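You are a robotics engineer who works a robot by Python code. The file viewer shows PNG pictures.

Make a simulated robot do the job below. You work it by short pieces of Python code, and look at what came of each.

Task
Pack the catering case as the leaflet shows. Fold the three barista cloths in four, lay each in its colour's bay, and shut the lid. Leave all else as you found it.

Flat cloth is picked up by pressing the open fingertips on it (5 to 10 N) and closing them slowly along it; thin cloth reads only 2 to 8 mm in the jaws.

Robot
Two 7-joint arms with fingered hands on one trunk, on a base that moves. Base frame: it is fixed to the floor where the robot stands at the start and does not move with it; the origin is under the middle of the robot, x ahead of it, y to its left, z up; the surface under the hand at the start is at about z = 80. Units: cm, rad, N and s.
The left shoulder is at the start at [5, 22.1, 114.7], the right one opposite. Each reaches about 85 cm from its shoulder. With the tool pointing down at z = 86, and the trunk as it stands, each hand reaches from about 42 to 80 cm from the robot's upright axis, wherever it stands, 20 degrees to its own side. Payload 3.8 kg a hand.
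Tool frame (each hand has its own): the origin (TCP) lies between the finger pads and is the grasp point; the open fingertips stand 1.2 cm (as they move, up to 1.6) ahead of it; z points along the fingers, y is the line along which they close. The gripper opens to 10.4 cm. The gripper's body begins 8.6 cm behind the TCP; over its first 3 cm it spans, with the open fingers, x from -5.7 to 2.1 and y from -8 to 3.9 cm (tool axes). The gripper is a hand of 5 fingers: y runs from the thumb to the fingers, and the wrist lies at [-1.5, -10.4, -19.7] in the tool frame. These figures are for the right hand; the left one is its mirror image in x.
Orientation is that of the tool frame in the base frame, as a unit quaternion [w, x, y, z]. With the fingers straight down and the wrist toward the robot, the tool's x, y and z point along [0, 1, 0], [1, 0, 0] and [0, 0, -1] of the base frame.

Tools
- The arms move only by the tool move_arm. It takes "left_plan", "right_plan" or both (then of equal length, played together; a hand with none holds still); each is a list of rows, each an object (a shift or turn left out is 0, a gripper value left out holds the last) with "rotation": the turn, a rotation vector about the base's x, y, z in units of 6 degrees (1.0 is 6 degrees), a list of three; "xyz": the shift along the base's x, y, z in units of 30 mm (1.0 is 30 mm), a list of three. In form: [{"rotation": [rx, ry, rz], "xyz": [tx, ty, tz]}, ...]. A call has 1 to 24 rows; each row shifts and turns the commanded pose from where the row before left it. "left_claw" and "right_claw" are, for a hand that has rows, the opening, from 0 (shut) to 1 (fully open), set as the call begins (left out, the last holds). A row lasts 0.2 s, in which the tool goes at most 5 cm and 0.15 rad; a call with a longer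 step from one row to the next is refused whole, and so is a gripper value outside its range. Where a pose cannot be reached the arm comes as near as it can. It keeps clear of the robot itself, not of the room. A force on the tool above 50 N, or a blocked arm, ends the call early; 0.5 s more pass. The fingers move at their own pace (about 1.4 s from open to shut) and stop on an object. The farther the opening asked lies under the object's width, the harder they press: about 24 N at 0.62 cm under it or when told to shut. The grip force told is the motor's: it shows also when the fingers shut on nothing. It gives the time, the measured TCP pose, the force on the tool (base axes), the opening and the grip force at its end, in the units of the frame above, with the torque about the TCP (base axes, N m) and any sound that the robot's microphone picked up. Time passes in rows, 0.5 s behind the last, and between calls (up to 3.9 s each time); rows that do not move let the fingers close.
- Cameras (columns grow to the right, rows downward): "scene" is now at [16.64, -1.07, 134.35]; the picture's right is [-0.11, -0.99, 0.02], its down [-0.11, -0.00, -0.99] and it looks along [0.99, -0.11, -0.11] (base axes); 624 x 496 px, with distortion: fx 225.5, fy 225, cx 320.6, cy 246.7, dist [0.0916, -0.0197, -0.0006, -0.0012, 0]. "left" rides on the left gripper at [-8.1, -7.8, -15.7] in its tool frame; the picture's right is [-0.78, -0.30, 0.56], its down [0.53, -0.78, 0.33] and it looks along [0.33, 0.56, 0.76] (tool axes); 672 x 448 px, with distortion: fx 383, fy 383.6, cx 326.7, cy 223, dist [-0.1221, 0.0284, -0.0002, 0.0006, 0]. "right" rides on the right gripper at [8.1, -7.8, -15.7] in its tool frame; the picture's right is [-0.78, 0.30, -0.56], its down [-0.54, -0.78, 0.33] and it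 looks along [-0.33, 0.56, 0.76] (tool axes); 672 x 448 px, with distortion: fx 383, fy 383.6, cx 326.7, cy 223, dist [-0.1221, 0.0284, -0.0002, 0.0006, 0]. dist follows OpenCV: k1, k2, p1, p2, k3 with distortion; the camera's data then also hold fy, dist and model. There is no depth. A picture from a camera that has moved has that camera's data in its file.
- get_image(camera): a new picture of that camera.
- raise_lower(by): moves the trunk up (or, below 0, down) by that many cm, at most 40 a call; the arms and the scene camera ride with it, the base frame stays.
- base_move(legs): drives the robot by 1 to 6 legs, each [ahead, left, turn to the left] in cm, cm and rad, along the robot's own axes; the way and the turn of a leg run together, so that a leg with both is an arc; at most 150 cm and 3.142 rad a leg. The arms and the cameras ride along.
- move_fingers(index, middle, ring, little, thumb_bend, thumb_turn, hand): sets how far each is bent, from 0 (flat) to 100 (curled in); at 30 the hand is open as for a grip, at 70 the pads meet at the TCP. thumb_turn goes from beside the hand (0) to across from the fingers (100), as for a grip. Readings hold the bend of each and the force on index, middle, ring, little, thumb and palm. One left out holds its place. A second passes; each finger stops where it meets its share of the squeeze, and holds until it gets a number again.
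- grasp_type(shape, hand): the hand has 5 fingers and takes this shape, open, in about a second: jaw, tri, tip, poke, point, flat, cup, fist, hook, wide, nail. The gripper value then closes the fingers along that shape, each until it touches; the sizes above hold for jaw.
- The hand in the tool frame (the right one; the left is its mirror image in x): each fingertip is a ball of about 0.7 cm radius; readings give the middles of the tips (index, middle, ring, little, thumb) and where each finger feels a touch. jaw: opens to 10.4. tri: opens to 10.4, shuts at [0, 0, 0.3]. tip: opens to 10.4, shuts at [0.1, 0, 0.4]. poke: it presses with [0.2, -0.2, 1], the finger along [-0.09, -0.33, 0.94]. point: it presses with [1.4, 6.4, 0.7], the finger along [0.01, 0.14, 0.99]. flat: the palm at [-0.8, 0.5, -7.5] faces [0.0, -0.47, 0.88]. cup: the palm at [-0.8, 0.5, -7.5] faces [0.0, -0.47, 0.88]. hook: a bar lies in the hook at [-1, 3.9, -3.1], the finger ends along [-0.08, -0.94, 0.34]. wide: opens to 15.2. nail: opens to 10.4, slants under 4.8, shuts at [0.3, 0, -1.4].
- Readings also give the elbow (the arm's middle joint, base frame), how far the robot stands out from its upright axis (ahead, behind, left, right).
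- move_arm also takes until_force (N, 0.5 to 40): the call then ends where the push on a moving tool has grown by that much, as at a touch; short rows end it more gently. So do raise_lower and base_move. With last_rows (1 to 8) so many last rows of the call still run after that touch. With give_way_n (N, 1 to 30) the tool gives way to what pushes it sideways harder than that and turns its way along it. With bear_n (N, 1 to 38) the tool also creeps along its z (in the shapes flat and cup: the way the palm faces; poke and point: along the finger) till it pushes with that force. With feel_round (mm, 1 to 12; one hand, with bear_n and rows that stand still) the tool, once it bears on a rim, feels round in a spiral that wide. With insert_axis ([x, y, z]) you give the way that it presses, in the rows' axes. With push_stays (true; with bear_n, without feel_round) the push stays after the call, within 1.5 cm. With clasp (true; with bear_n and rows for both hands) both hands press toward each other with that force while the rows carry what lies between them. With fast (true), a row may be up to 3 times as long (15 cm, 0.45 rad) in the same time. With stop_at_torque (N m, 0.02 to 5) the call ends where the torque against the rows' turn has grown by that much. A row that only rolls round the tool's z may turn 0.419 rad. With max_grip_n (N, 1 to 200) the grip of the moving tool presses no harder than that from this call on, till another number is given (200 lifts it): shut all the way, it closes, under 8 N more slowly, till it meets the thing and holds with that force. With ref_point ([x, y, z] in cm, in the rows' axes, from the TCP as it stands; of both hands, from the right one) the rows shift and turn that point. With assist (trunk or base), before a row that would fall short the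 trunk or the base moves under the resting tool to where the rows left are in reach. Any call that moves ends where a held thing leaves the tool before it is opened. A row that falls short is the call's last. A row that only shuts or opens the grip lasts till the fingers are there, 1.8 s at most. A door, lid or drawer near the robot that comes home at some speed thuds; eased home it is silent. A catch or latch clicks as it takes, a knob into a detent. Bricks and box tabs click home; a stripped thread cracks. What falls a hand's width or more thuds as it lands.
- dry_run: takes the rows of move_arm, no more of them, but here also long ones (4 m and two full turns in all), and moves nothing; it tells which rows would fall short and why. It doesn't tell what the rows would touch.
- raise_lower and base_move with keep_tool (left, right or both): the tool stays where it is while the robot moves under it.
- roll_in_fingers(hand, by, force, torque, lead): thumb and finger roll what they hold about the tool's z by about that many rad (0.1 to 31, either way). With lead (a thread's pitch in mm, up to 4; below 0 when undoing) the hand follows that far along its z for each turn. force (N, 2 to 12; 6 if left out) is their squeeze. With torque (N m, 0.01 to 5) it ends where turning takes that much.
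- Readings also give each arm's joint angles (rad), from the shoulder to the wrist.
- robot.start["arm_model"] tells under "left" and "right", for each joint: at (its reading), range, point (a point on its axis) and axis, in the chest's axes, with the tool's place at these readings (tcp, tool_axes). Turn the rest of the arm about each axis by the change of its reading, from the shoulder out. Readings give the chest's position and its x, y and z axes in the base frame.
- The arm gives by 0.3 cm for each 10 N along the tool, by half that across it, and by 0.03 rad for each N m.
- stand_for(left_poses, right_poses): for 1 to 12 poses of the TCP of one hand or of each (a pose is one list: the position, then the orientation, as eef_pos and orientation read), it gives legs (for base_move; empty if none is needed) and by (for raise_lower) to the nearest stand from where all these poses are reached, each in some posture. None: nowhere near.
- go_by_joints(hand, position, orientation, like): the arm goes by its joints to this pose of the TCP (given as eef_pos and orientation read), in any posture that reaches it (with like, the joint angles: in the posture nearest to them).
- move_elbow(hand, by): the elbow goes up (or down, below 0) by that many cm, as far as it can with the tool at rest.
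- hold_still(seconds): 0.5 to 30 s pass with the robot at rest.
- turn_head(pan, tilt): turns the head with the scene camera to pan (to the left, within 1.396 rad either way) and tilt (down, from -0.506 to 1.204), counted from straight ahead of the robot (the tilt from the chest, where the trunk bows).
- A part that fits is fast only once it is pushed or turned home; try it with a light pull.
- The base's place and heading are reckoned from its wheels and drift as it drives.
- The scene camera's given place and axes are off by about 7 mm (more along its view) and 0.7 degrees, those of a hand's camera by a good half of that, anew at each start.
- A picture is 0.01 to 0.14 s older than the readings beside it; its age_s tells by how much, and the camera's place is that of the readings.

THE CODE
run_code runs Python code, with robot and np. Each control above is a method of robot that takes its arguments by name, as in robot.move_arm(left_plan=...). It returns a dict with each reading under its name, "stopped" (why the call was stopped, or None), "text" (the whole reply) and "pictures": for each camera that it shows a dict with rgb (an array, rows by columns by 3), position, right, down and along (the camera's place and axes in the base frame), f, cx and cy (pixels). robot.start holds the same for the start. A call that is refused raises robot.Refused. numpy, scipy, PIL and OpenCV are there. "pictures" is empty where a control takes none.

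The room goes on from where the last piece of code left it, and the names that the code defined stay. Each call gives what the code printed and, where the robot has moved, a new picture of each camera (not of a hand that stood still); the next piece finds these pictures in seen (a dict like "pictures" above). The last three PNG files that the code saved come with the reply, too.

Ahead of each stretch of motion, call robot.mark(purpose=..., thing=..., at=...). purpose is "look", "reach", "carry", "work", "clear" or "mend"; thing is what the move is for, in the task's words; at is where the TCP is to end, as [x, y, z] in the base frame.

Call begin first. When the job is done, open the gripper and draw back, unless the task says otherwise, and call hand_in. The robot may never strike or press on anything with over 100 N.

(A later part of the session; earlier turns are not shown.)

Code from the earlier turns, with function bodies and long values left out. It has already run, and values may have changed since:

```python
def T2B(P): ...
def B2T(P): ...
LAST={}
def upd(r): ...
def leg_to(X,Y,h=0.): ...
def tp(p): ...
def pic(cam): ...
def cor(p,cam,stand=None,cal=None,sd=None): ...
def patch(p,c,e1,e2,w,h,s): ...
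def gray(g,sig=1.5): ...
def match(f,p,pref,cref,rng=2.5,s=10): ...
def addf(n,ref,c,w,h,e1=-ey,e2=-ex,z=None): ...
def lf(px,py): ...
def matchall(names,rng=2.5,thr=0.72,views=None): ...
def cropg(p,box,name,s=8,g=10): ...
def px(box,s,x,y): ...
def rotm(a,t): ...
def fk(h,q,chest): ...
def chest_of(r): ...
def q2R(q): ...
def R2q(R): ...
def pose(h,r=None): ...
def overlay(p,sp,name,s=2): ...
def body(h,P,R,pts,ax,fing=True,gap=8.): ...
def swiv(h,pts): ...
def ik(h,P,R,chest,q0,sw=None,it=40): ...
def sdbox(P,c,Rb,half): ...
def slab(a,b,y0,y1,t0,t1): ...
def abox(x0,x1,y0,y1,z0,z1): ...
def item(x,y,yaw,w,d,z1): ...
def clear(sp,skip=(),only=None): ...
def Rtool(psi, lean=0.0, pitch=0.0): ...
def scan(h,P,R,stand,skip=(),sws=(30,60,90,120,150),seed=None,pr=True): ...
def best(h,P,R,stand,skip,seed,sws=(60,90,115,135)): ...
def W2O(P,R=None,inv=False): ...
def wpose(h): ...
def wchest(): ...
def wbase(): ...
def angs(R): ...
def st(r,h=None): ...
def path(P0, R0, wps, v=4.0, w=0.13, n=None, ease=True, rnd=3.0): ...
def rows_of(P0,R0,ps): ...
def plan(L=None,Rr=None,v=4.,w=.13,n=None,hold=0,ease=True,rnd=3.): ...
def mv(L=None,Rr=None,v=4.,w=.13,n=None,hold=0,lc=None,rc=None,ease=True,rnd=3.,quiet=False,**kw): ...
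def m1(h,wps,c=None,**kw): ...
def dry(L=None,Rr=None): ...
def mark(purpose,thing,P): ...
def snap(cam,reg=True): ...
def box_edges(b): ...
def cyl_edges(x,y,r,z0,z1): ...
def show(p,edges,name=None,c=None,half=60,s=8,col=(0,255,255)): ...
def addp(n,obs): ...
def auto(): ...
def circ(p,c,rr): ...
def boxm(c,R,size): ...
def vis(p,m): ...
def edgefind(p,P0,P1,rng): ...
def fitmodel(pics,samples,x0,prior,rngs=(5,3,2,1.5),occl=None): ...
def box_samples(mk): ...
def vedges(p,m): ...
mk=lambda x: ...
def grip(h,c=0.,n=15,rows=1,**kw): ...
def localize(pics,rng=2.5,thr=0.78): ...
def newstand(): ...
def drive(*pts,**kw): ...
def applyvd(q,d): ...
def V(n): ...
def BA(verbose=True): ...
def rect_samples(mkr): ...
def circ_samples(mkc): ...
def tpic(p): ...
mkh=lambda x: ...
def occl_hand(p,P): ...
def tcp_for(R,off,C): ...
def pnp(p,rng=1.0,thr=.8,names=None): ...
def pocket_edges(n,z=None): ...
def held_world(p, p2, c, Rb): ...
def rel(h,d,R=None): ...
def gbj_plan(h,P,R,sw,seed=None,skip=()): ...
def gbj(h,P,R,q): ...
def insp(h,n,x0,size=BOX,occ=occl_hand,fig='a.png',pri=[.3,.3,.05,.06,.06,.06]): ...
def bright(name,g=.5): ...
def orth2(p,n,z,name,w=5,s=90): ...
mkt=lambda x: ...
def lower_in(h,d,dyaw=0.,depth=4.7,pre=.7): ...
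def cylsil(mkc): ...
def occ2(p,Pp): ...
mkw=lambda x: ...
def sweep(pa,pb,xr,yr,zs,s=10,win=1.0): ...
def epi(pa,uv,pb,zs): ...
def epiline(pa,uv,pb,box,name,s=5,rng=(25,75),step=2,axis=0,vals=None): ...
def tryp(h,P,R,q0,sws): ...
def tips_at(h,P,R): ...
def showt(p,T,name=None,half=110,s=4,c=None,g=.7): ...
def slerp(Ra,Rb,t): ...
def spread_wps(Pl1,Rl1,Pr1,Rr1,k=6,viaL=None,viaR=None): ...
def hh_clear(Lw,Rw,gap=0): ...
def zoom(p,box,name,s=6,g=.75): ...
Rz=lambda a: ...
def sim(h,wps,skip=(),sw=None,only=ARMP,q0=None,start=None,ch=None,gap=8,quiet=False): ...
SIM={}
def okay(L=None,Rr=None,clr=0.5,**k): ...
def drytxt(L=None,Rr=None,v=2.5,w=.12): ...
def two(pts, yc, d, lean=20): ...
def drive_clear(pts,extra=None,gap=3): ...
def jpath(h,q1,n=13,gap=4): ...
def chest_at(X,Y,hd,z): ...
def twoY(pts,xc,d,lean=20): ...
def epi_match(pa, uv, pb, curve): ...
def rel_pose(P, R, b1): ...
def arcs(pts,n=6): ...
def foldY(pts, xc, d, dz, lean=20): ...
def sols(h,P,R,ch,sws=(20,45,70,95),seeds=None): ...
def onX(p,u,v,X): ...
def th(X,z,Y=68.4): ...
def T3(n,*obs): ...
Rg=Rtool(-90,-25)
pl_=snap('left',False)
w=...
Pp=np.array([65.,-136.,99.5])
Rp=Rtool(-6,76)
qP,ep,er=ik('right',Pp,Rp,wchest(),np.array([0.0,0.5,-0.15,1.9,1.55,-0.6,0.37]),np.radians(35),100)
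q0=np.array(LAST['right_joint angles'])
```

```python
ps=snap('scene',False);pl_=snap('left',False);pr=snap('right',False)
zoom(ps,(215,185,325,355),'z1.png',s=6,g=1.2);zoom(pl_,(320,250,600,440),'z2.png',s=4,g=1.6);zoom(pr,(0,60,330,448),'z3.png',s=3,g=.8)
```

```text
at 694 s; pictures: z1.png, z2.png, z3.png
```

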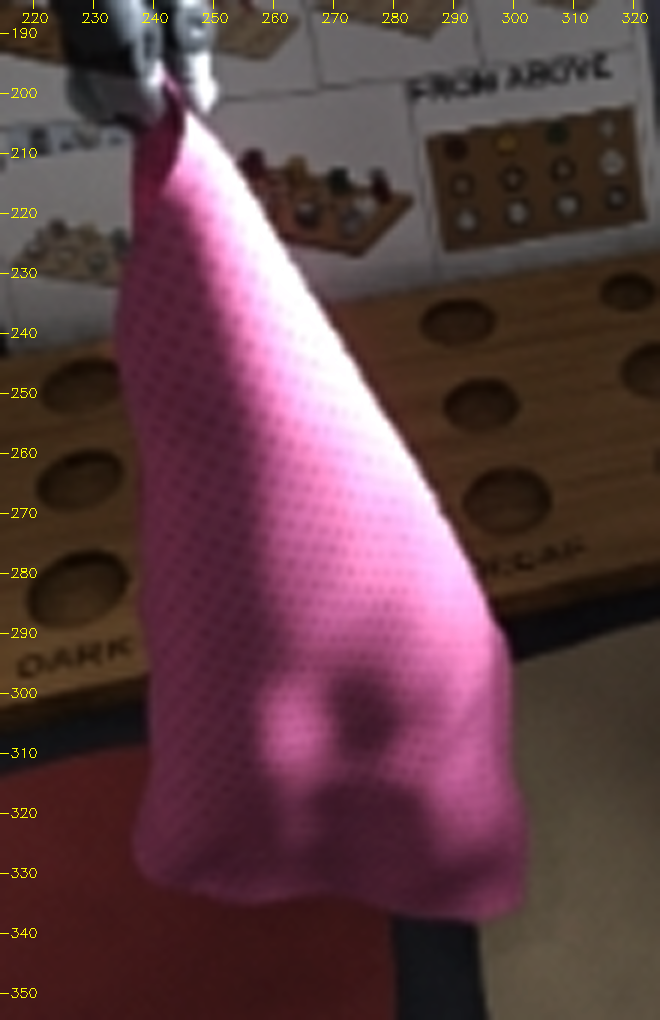

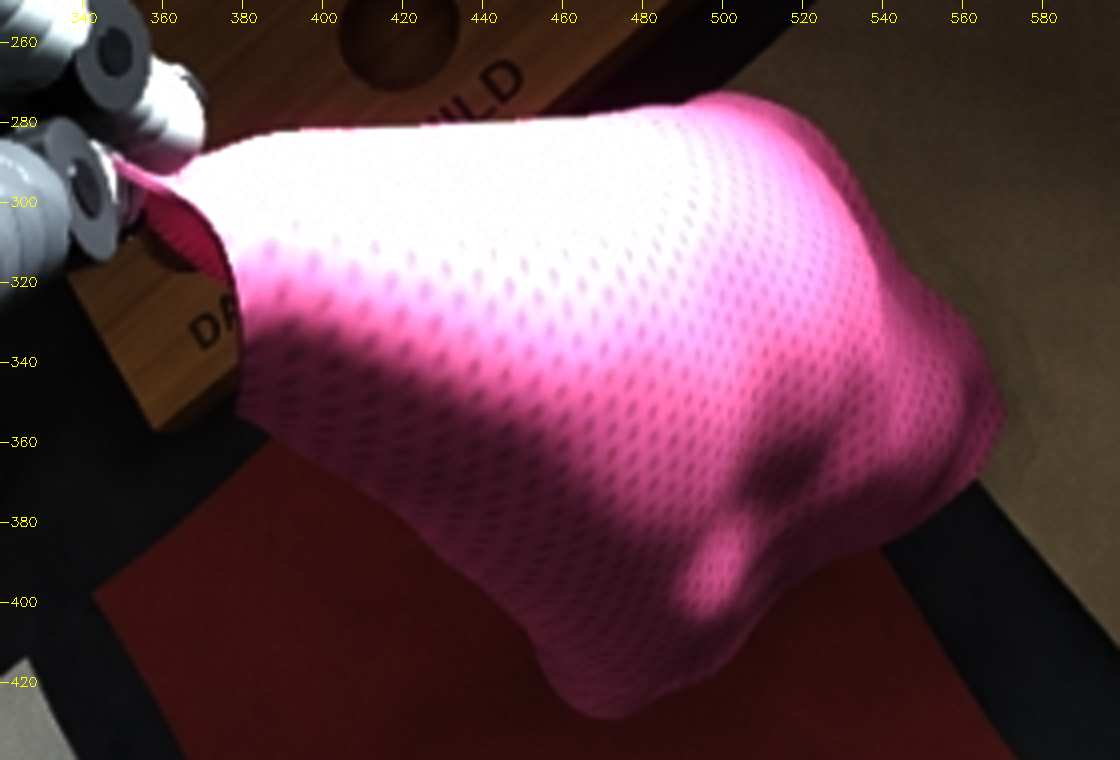

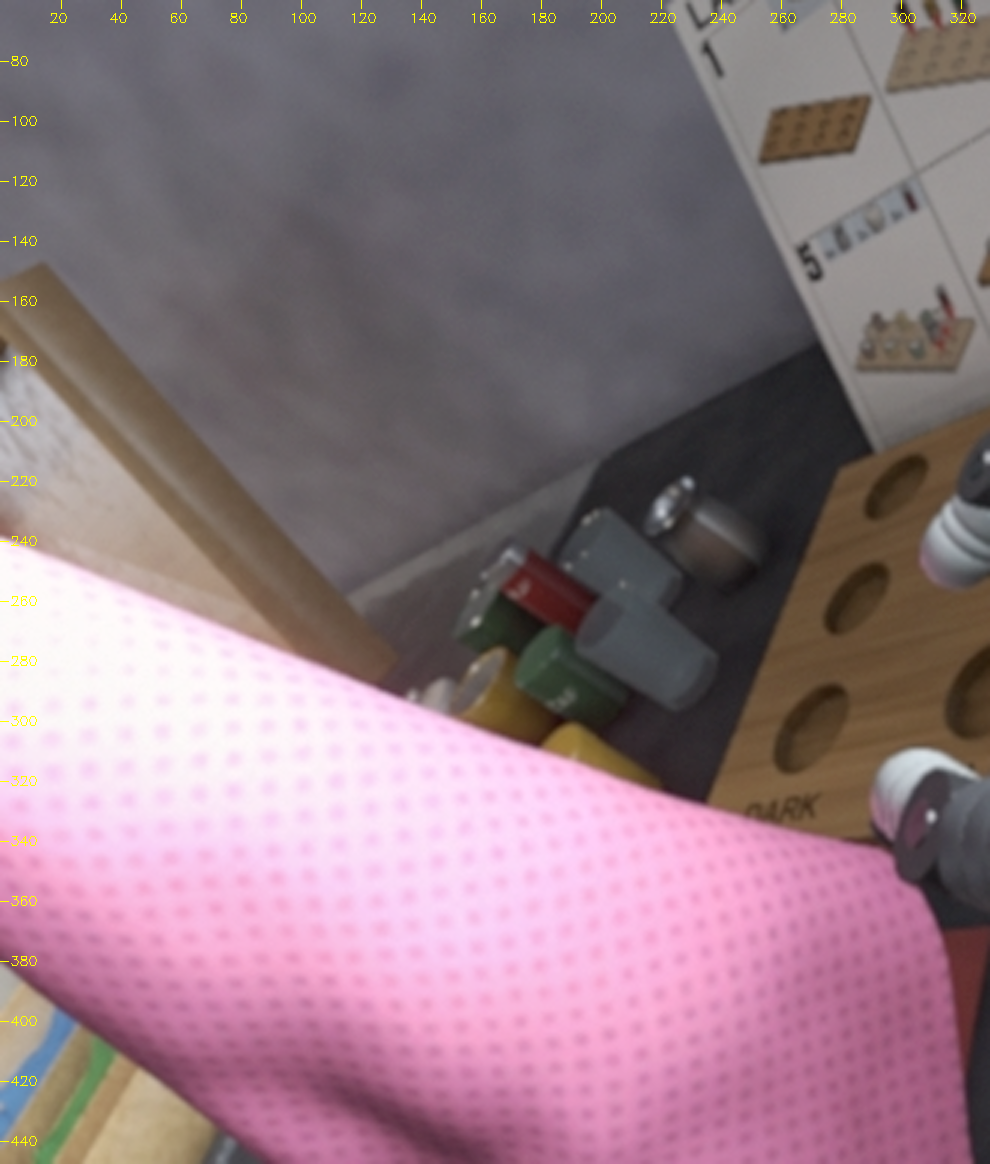

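```python
T3('bottom',(ps,299,336),(pl_,570,354));T3('bottom left',(ps,240,330),(pl_,470,428))
Lw=[(np.array([63.5,-118,120.]),Rtool(85,0,-10))]
if okay(L=Lw,gap=0):
    mark('look','hems of the pink cloth',Lw[-1][0])
    mv(L=Lw,v=3,w=.12)
    upd(robot.hold_still(seconds=1.0))
```

```text
bottom [  56.  -126.    83.4] [[0.7, -0.1], [-1.3, 0.9]]
bottom left [  55.2 -114.3   94.4] [[-0.3, 0.0], [0.5, -0.2]]
sim left worst (31.9, 'elbow', 'bottles', array([  62.1, -119.1,  119.9])) err 0.02 margin 0.0 min|q6| 1.96 q [ 2.13  0.24 -1.75  1.46  1.84 -2.01  2.63] sw 112
t 697.8 stopped: None | base [  18.96 -120.76   -0.03] chest [  17.  -120.8  125.6]
  left [  63.42 -118.2   119.99] [ 85.3   0.  -10.3] F [0.1 0.1 0.6] gap 0.0 grip 20.2 ff [0.0, 0.0, 0.0, 0.0, 0.1, 0.0] 
     q [ 2.21  0.23 -1.84  1.47  1.92 -1.94  2.62] sw 118 clr (37.2, 'hand', 'bottles')
  > left joints allow a turn about the tool's z of: [5.236, -0.873]
  > stops so far: 1
at 699 s; pictures: scene, left
```

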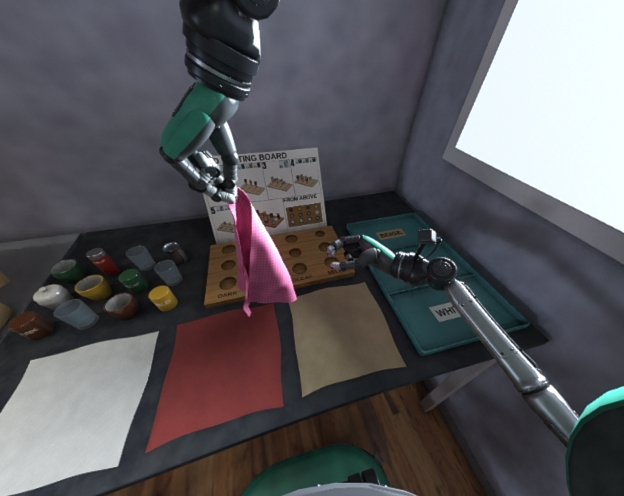

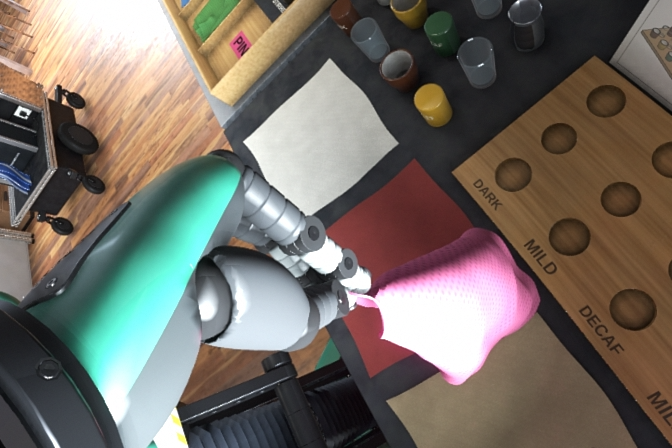

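```python
ps=snap('scene',False);pl_=snap('left',False);pr=snap('right',False)
zoom(ps,(195,185,315,355),'z1.png',s=6,g=.7);zoom(pl_,(320,200,600,440),'z2.png',s=4,g=.8);zoom(pr,(0,120,330,448),'z3.png',s=3,g=.8)
```

```text
at 703 s; pictures: z1.png, z2.png, z3.png
```

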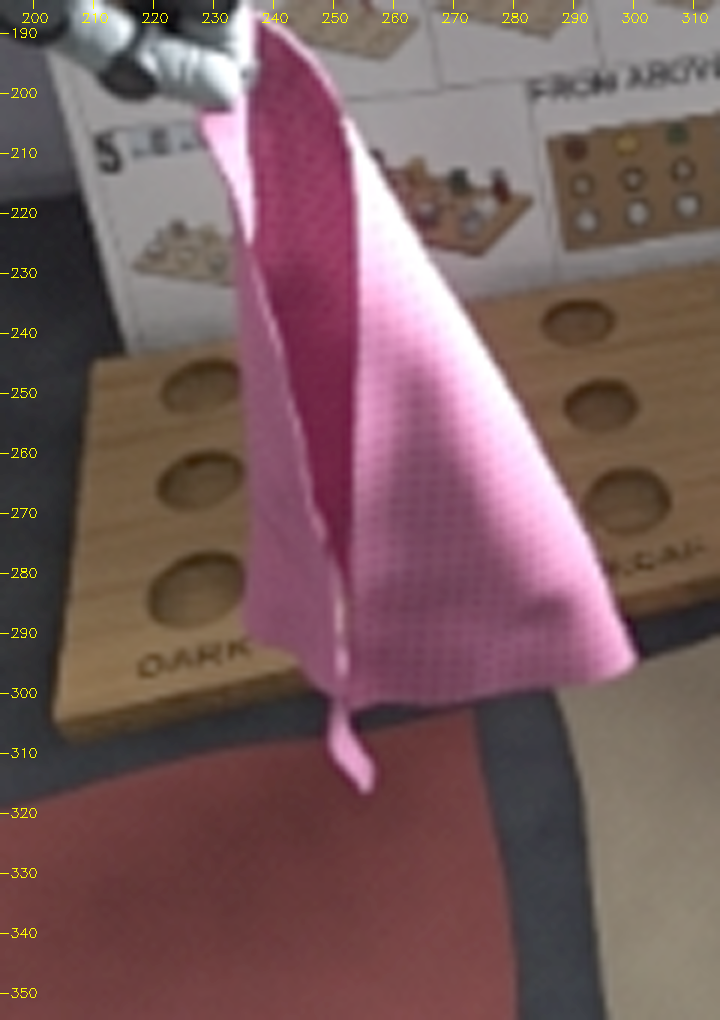

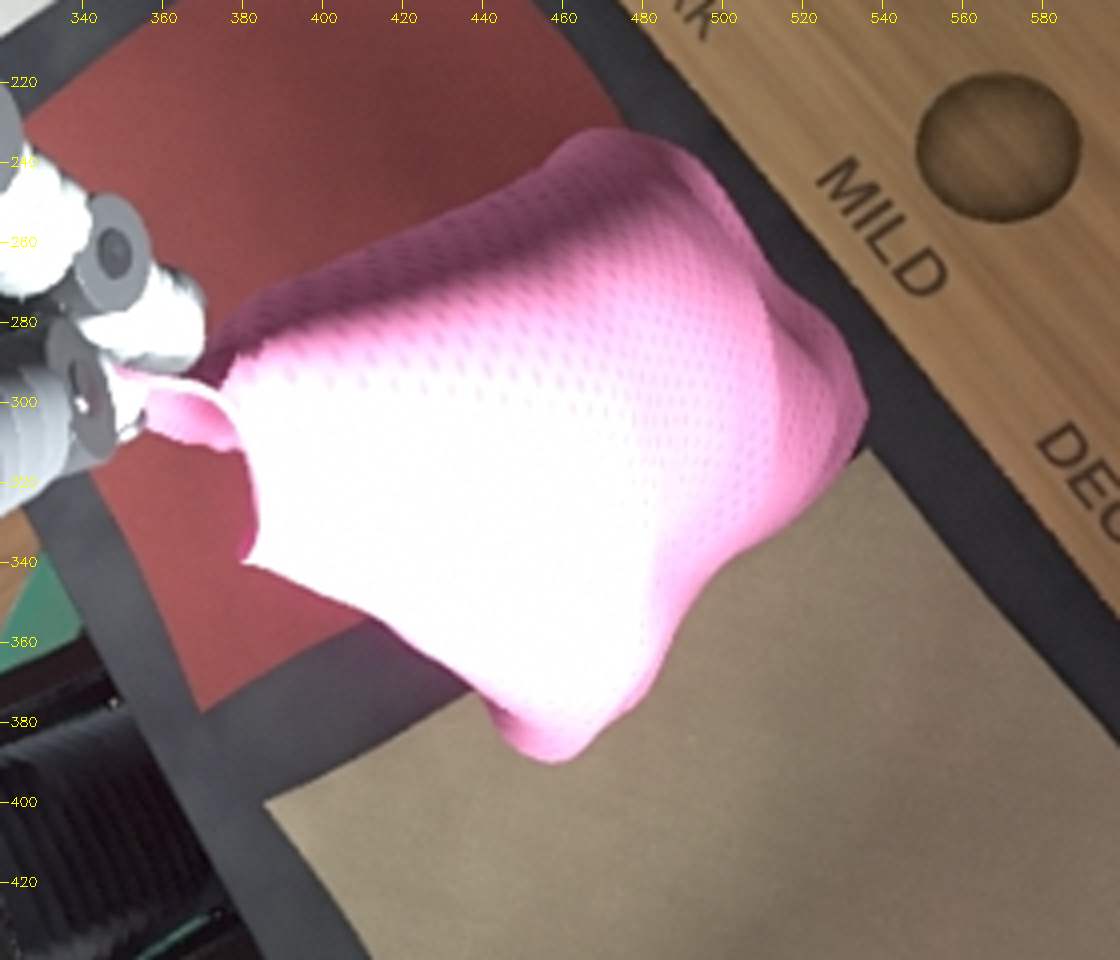

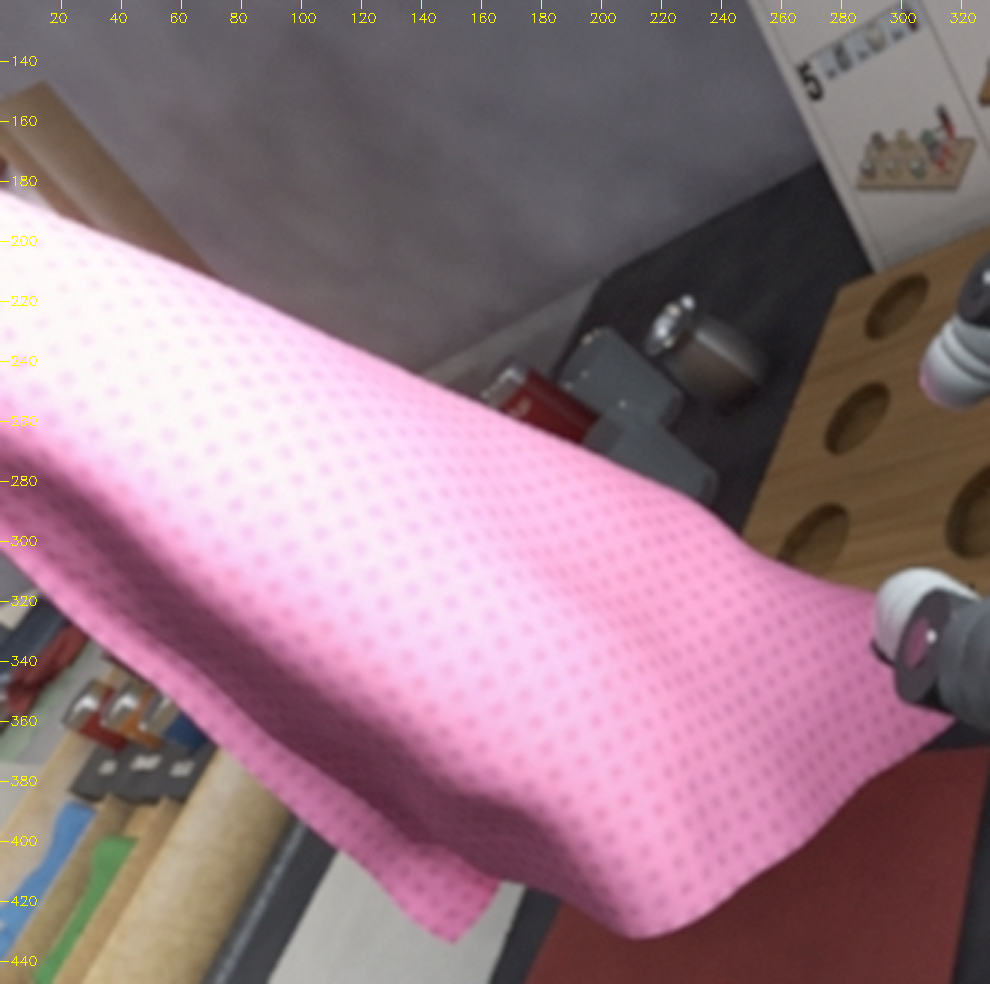

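```python
C2=T3('corner2',(ps,256,316),(pr,150,434));print(C2-wpose('left')[0])
T3('corner1',(ps,252,301),(pr,148,402));T3('right fold',(ps,300,295),(pr,214,432),(pl_,458,390))
print('flap2 bottom',epi_match(pr,(166,413),ps,[(256,316),(250,308),(250,300),(243,293),(236,289)]))
print('hem2',epi_match(pr,(100,385),ps,[(228,203),(240,240),(250,280),(252,300),(256,316)]),epi_match(pr,(0,303),ps,[(228,203),(240,240),(250,280),(252,300)]))
def foldF(pts,xc,d,ll=35,lr=20):
    return ([(np.array([xc-d/2,y,z]),Rtool(-90,ll,0)) for y,z in pts],[(np.array([xc+d/2,y,z]),Rtool(90,lr,0)) for y,z in pts])
ptsF=[(-86,110),(-85.5,106),(-82,103.6),(-70,93.3),(-75,92),(-80,88.7),(-84,82)]
Lw,Rw=foldF(ptsF,52.2,24)
for X,Y,hd,z in[(8,-95,25,120),(10,-103,35,120),(10,-108,45,120),(12,-112,55,120),(14,-115,65,120)]:
    ch=chest_at(X,Y,hd,z);print('---',X,Y,hd,z)
    for h,w,sd in(('left',Lw,[1.2,.6,-1,1.6,2.,-1,-1.2]),('right',Rw,[1.2,.3,-1,1.2,1.7,-1.2,-.6])):
        for sw in(55,80):
            q,ep,er=ik(h,*w[0],ch,np.array(sd),np.radians(sw),100)
            sim(h,w[1:],sw=sw,q0=q,start=w[0],ch=ch,gap=0,skip=('table',))
```

```text
corner2 [  57.1 -117.6   95.5] [[-0.6, -1.5], [0.9, 4.5]]
[ -6.34   0.57 -24.42]
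corner1 [  59.4 -117.3   96.9] [[0.1, 0.3], [-0.1, -0.9]]
right fold [  58.7 -126.8   96.2] [[-2.1, 0.8], [7.3, -10.1], [-3.9, 6.1]]
flap2 bottom (array([  59.3, -116.6,   94.7]), np.float64(0.2), array([250., 309.]))
hem2 (array([  59. , -117.9,  101.1]), np.float64(0.2), array([251., 291.])) (array([  60.5, -118.4,  109.5]), np.float64(1.6), array([244., 255.]))
--- 8 -95 25 120
sim left worst (18.1, 'hand', 'cR', array([ 40.2, -71.4,  93. ])) err 0.01 margin 0.18 min|q6| 0.79 q [ 0.53  0.71 -1.12  2.09  0.96 -0.79 -1.15] sw 55
sim left worst (18.1, 'hand', 'cR', array([ 40.2, -71.4,  93. ])) err 0.01 margin 0.18 min|q6| 0.5 q [ 1.06  0.79 -1.67  2.09  0.93 -0.5  -0.81] sw 80
sim right worst (0.7, 'hand', 'bottles', array([ 64.2, -84. ,  82. ])) err 2.28 margin 0.13 min|q6| 1.33 q [ 1.03  0.4  -0.87  0.75  1.62 -1.33 -0.94] sw 55
sim right worst (0.7, 'hand', 'bottles', array([ 64.2, -84. ,  82. ])) err 2.0 margin 0.14 min|q6| 1.19 q [ 1.19  0.47 -1.34  0.75  2.04 -1.19 -0.99] sw 80
--- 10 -103 35 120
sim left worst (18.1, 'hand', 'cR', array([ 40.2, -71.4,  93. ])) err 0.01 margin 0.28 min|q6| 0.91 q [ 0.51  0.7  -0.99  1.98  1.27 -0.91 -1.56] sw 55
sim left worst (18.1, 'hand', 'cR', array([ 40.2, -71.4,  93. ])) err 0.01 margin 0.28 min|q6| 0.57 q [ 1.02  0.82 -1.56  1.98  1.47 -0.57 -1.46] sw 80
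sim right worst (0.7, 'hand', 'bottles', array([ 64.2, -84. ,  82. ])) err 0.03 margin 0.36 min|q6| 1.23 q [ 0.91  0.51 -0.8   0.97  1.57 -1.23 -0.74] sw 55
sim right worst (0.7, 'hand', 'bottles', array([ 64.2, -84. ,  82. ])) err 0.03 margin 0.35 min|q6| 1.05 q [ 1.13  0.62 -1.3   0.97  1.98 -1.05 -0.78] sw 80
--- 10 -108 45 120
sim left worst (18.1, 'hand', 'cF', array([ 40.2, -71.4,  93. ])) err 0.01 margin 0.5 min|q6| 1.02 q [ 0.66  0.57 -1.05  1.77  1.45 -1.02 -1.78] sw 55
sim left worst (18.1, 'hand', 'cF', array([ 40.2, -71.4,  93. ])) err 0.01 margin 0.5 min|q6| 0.7 q [ 1.08  0.67 -1.55  1.77  1.76 -0.7  -1.8 ] sw 80
sim right worst (0.7, 'hand', 'bottles', array([ 64.2, -84. ,  82. ])) err 0.01 margin 0.48 min|q6| 1.19 q [ 0.81  0.63 -0.68  1.06  1.54 -1.19 -0.65] sw 55
sim right worst (0.7, 'hand', 'bottles', array([ 64.2, -84. ,  82. ])) err 0.01 margin 0.5 min|q6| 0.99 q [ 1.06  0.77 -1.21  1.06  1.94 -0.99 -0.69] sw 80
--- 12 -112 55 120
sim left worst (18.1, 'hand', 'cF', array([ 40.2, -71.4,  93. ])) err 0.01 margin 0.56 min|q6| 1.13 q [ 0.77  0.45 -1.1   1.6   1.57 -1.13 -1.96] sw 55
sim left worst (18.1, 'hand', 'cF', array([ 40.2, -71.4,  93. ])) err 0.01 margin 0.66 min|q6| 0.84 q [ 1.13  0.53 -1.56  1.6   1.93 -0.84 -2.02] sw 80
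sim right worst (0.7, 'hand', 'bottles', array([ 64.2, -84. ,  82. ])) err 0.01 margin 0.51 min|q6| 1.15 q [ 0.59  0.76 -0.48  1.26  1.48 -1.15 -0.51] sw 55
sim right worst (0.7, 'hand', 'bottles', array([ 64.2, -84. ,  82. ])) err 0.01 margin 0.78 min|q6| 0.91 q [ 0.88  0.95 -1.05  1.26  1.86 -0.91 -0.54] sw 80
--- 14 -115 65 120
sim left worst (18.1, 'hand', 'cF', array([ 40.2, -71.4,  93. ])) err 0.01 margin 0.47 min|q6| 1.22 q [ 0.86  0.3  -1.16  1.41  1.65 -1.22 -2.12] sw 55
sim left worst (18.1, 'hand', 'cF', array([ 40.2, -71.4,  93. ])) err 0.01 margin 0.65 min|q6| 0.97 q [ 1.17  0.36 -1.58  1.41  2.03 -0.97 -2.2 ] sw 80
sim right worst (0.7, 'hand', 'bottles', array([ 64.2, -84. ,  82. ])) err 0.01 margin 0.52 min|q6| 1.12 q [ 0.31  0.84 -0.2   1.44  1.42 -1.12 -0.4 ] sw 55
sim right worst (0.7, 'hand', 'bottles', array([ 64.2, -84. ,  82. ])) err 0.01 margin 0.82 min|q6| 0.85 q [ 0.54  1.11 -0.72  1.44  1.77 -0.85 -0.41] sw 80
at 703 s; pictures: none, as the robot has not moved
```

```python
Lw=[(np.array([63.,-117.5,119.5]),Rtool(0,0,-10)),(np.array([62.5,-116.5,119.5]),Rtool(-85,0,-10)),(np.array([62.,-116,120.]),Rtool(-172,0,-10))]
q=sim('left',Lw,gap=0)
pl,_=plan(Lw,None,v=20,w=.75,ease=False);t=robot.dry_run(**pl)['text'];print(t)
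if SIM['left']['err']<.3 and 'every row is in reach' in t:
    mark('work','turn the pink cloth corner to the right hand',Lw[-1][0])
    mv(L=Lw,v=3,w=.14)
    upd(robot.hold_still(seconds=1.0))
```

```text
sim left worst (36.1, 'hand', 'bottles', array([  63.2, -117.8,  119.7])) err 0.03 margin 0.0 min|q6| 1.28 q [ 1.84  0.36 -1.43  1.29  2.19 -2.01 -1.85] sw 88
every row is in reach
left fingertips at the last pose, as now bent (base frame): [[91.0, -90.7, 119.7], [92.0, -92.4, 119.8], [91.8, -94.3, 126.5], [92.2, -95.4, 127.0], [91.6, -91.5, 119.8]]
t 716.0 stopped: None | base [  18.96 -120.76   -0.03] chest [  17.1 -120.9  125.6]
  left [  61.93 -115.75  120.01] [-171.9   -0.   -10.1] F [-0.2 -0.1 -0.4] gap 0.0 grip 20.4 ff [0.0, 0.0, 0.0, 0.0, 0.1, 0.0] 
     q [ 1.92  0.38 -1.54  1.3   2.26 -1.96 -1.89] sw 94 clr (39.6, 'hand', 'bottles')
  > left joints allow a turn about the tool's z of: [1.047, -5.236]
  > stops so far: 1
at 718 s; pictures: scene, left
```

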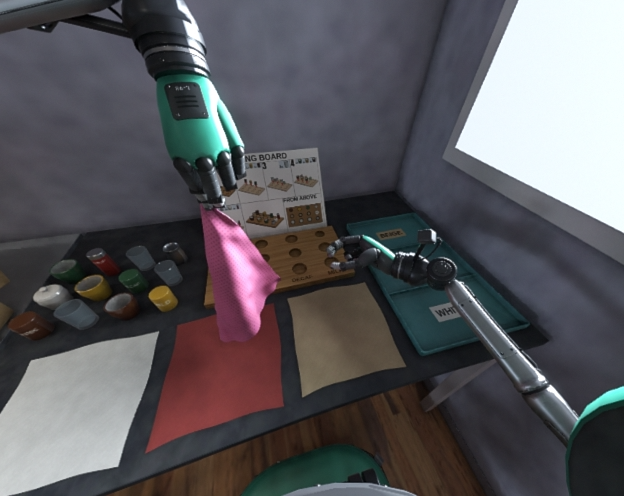

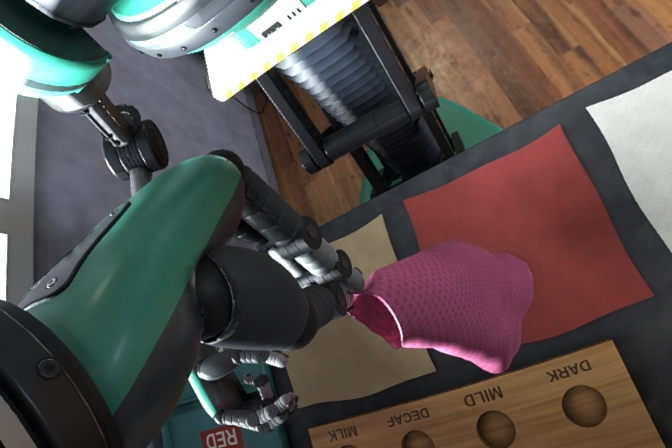

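```python
ps=snap('scene',False);pl_=snap('left',False);pr=snap('right',False)
zoom(ps,(185,185,315,365),'z1.png',s=6,g=.7);zoom(pl_,(280,180,620,448),'z2.png',s=3,g=.8);zoom(pr,(0,140,380,448),'z3.png',s=3,g=1.2)
```

```text
at 722 s; pictures: z1.png, z2.png, z3.png
```

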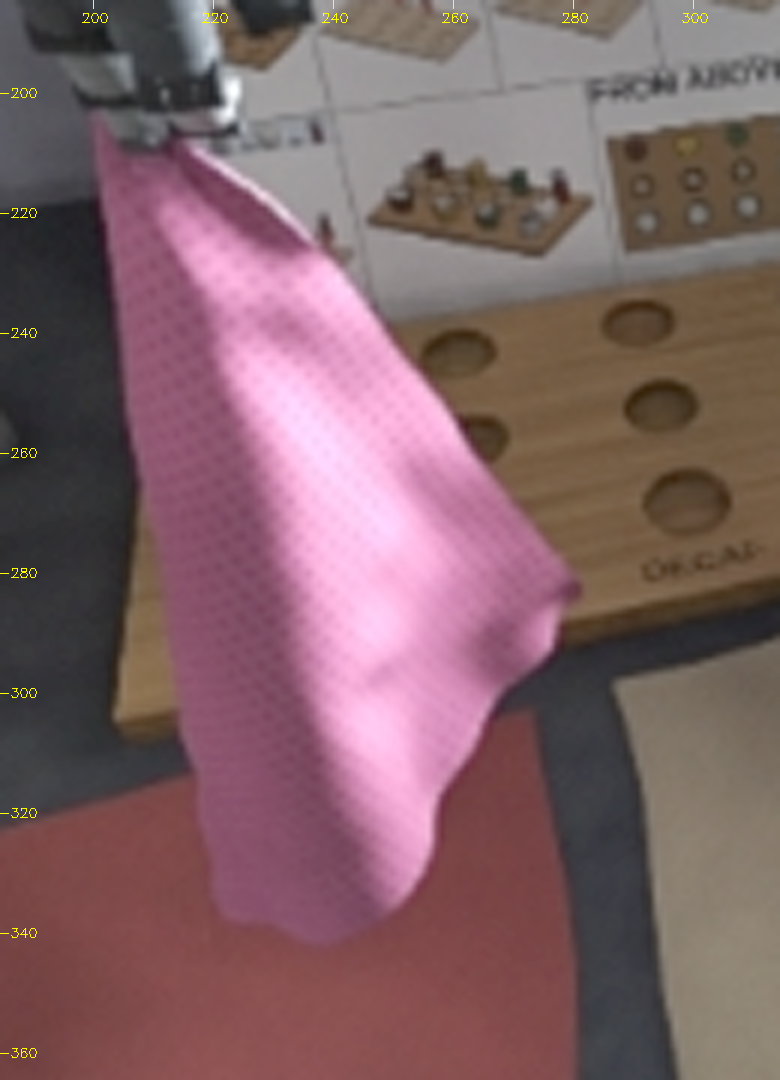

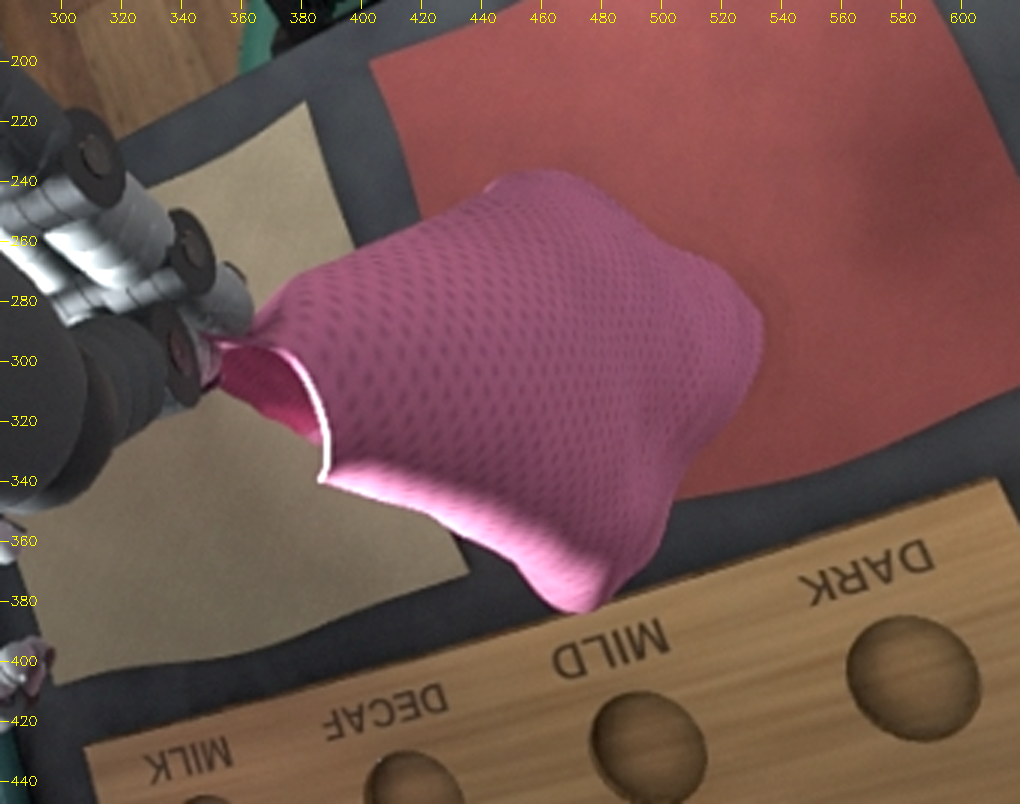

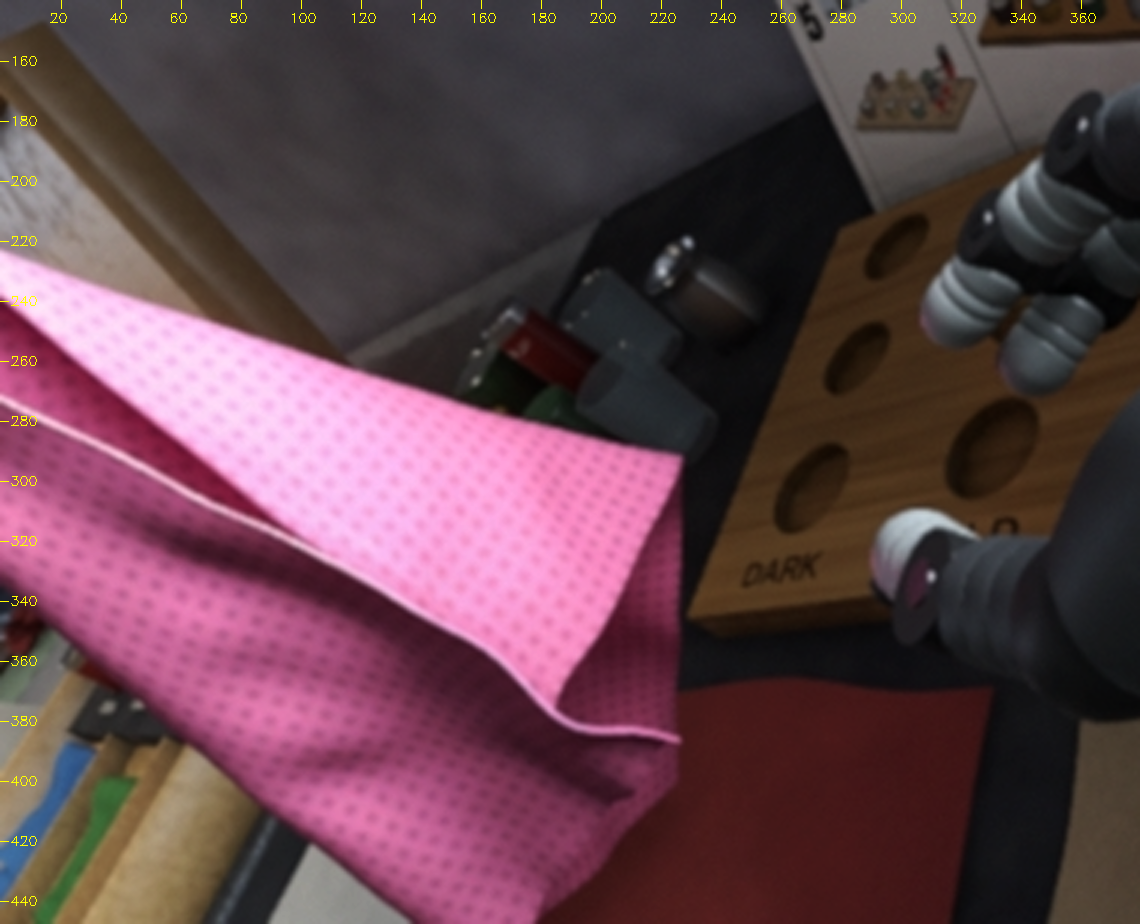

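```python
C2=T3('corner2',(ps,281.5,283),(pr,226,387))
h2=[(281.5,283),(274,274),(262,257),(250,240),(238,226)]
for uv in[(195,383),(183,375),(165,357),(120,331),(60,300)]: print('hem2',uv,epi_match(pr,uv,ps,h2))
bot=[(281.5,283),(278,287),(276,294),(268,301),(262,310),(257,320)]
for uv in[(225,401),(205,419),(182,440)]: print('bottom',uv,epi_match(pr,uv,ps,bot))
T3('panel1 fold',(pr,226,292),(pl_,472,383))
zoom(pr,(130,320,260,448),'z3.png',s=8,g=.8);zoom(ps,(245,255,300,320),'z1.png',s=14,g=.7)
```

```text
corner2 [  62.2 -124.    95.7] [[1.7, 4.3], [-4.2, -14.5]]
hem2 (195, 383) (array([  61.2, -123.9,   97.8]), np.float64(14.2), array([282., 283.]))
hem2 (183, 375) (array([  61.1, -123.9,   98.5]), np.float64(5.3), array([282., 283.]))
hem2 (165, 357) (array([  61.5, -123.3,   99.9]), np.float64(0.5), array([278., 279.]))
hem2 (120, 331) (array([  61.9, -122.2,  103. ]), np.float64(0.3), array([270., 269.]))
hem2 (60, 300) (array([  61.9, -121.1,  107.1]), np.float64(0.2), array([262., 256.]))
bottom (225, 401) (array([  61.6, -119.5,   91.5]), np.float64(0.1), array([266., 304.]))
bottom (205, 419) (array([  59.8, -118.5,   92.1]), np.float64(0.2), array([262., 311.]))
bottom (182, 440) (array([  57.8, -117.8,   93. ]), np.float64(0.1), array([258., 318.]))
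panel1 fold [  71.  -117.2   94.3] [[-0.7, 1.7], [-0.1, 1.8]]
at 722 s; pictures: z3.png, z1.png
```

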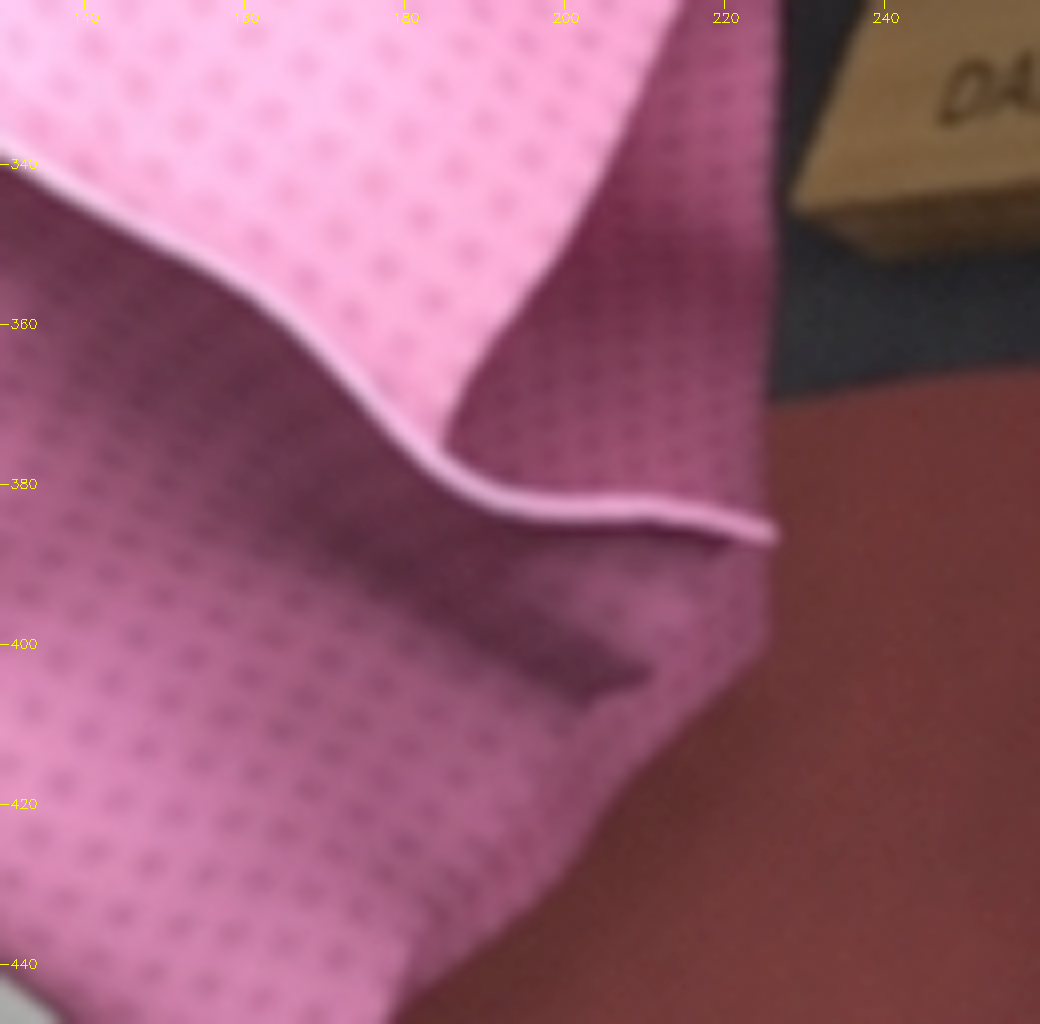

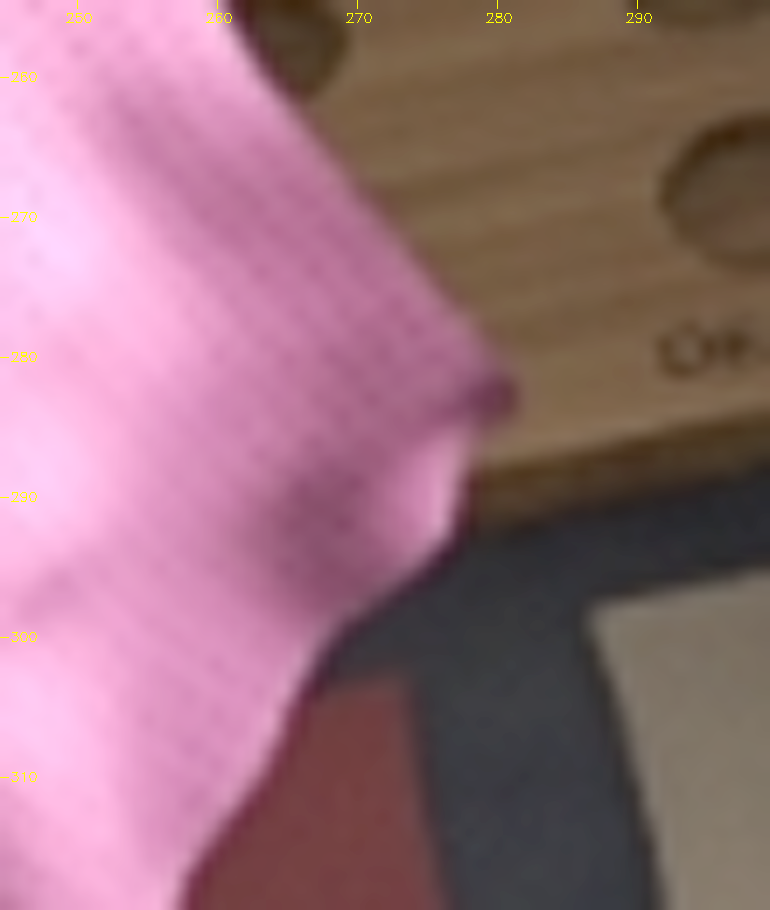

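```python
print(epi_match(pr,(226,387),ps,bot))
pr0=pr
Rg=Rtool(0,82)
w=[(np.array([61.6,-129.5,97.3]),Rg)]
if okay(Rr=w,gap=3.6):
    mark('reach','second corner of the pink cloth',[62,-122.5,96.5])
    mv(Rr=w,v=2.2,w=.08,rc=.36)
ps=snap('scene',False);pr=snap('right',False);pl_=snap('left',False)
zoom(pr,(130,200,380,420),'z3.png',s=5,g=.8);zoom(pl_,(270,220,450,420),'z2.png',s=5,g=.7)
```

```text
(array([  62.1, -121.5,   93.3]), np.float64(0.0), array([273., 296.]))
sim right worst (10.9, 'wrist', 'teal', array([  61.6, -129.5,   97.3])) err 0.0 margin 0.61 min|q6| 0.77 q [-0.13  0.38 -0.08  1.89  1.67 -0.78  0.17] sw 28
t 727.5 stopped: None | base [  18.96 -120.76   -0.03] chest [  17.1 -120.9  125.6]
  right [  61.62 -129.58   97.28] [ -0.2 -82.   -0.4] F [ 0.2 -1.3  0.5] gap 3.65 grip 0.0 ff [0.0, 0.1, 0.0, 0.0, 0.1, 0.0] 
     q [-0.13  0.38 -0.08  1.89  1.67 -0.78  0.18] sw 28 clr (10.9, 'wrist', 'teal')
  > right joints allow a turn about the tool's z of: [2.967, -2.793]
  > stops so far: 1
at 728 s; pictures: scene, right, z3.png, z2.png
```

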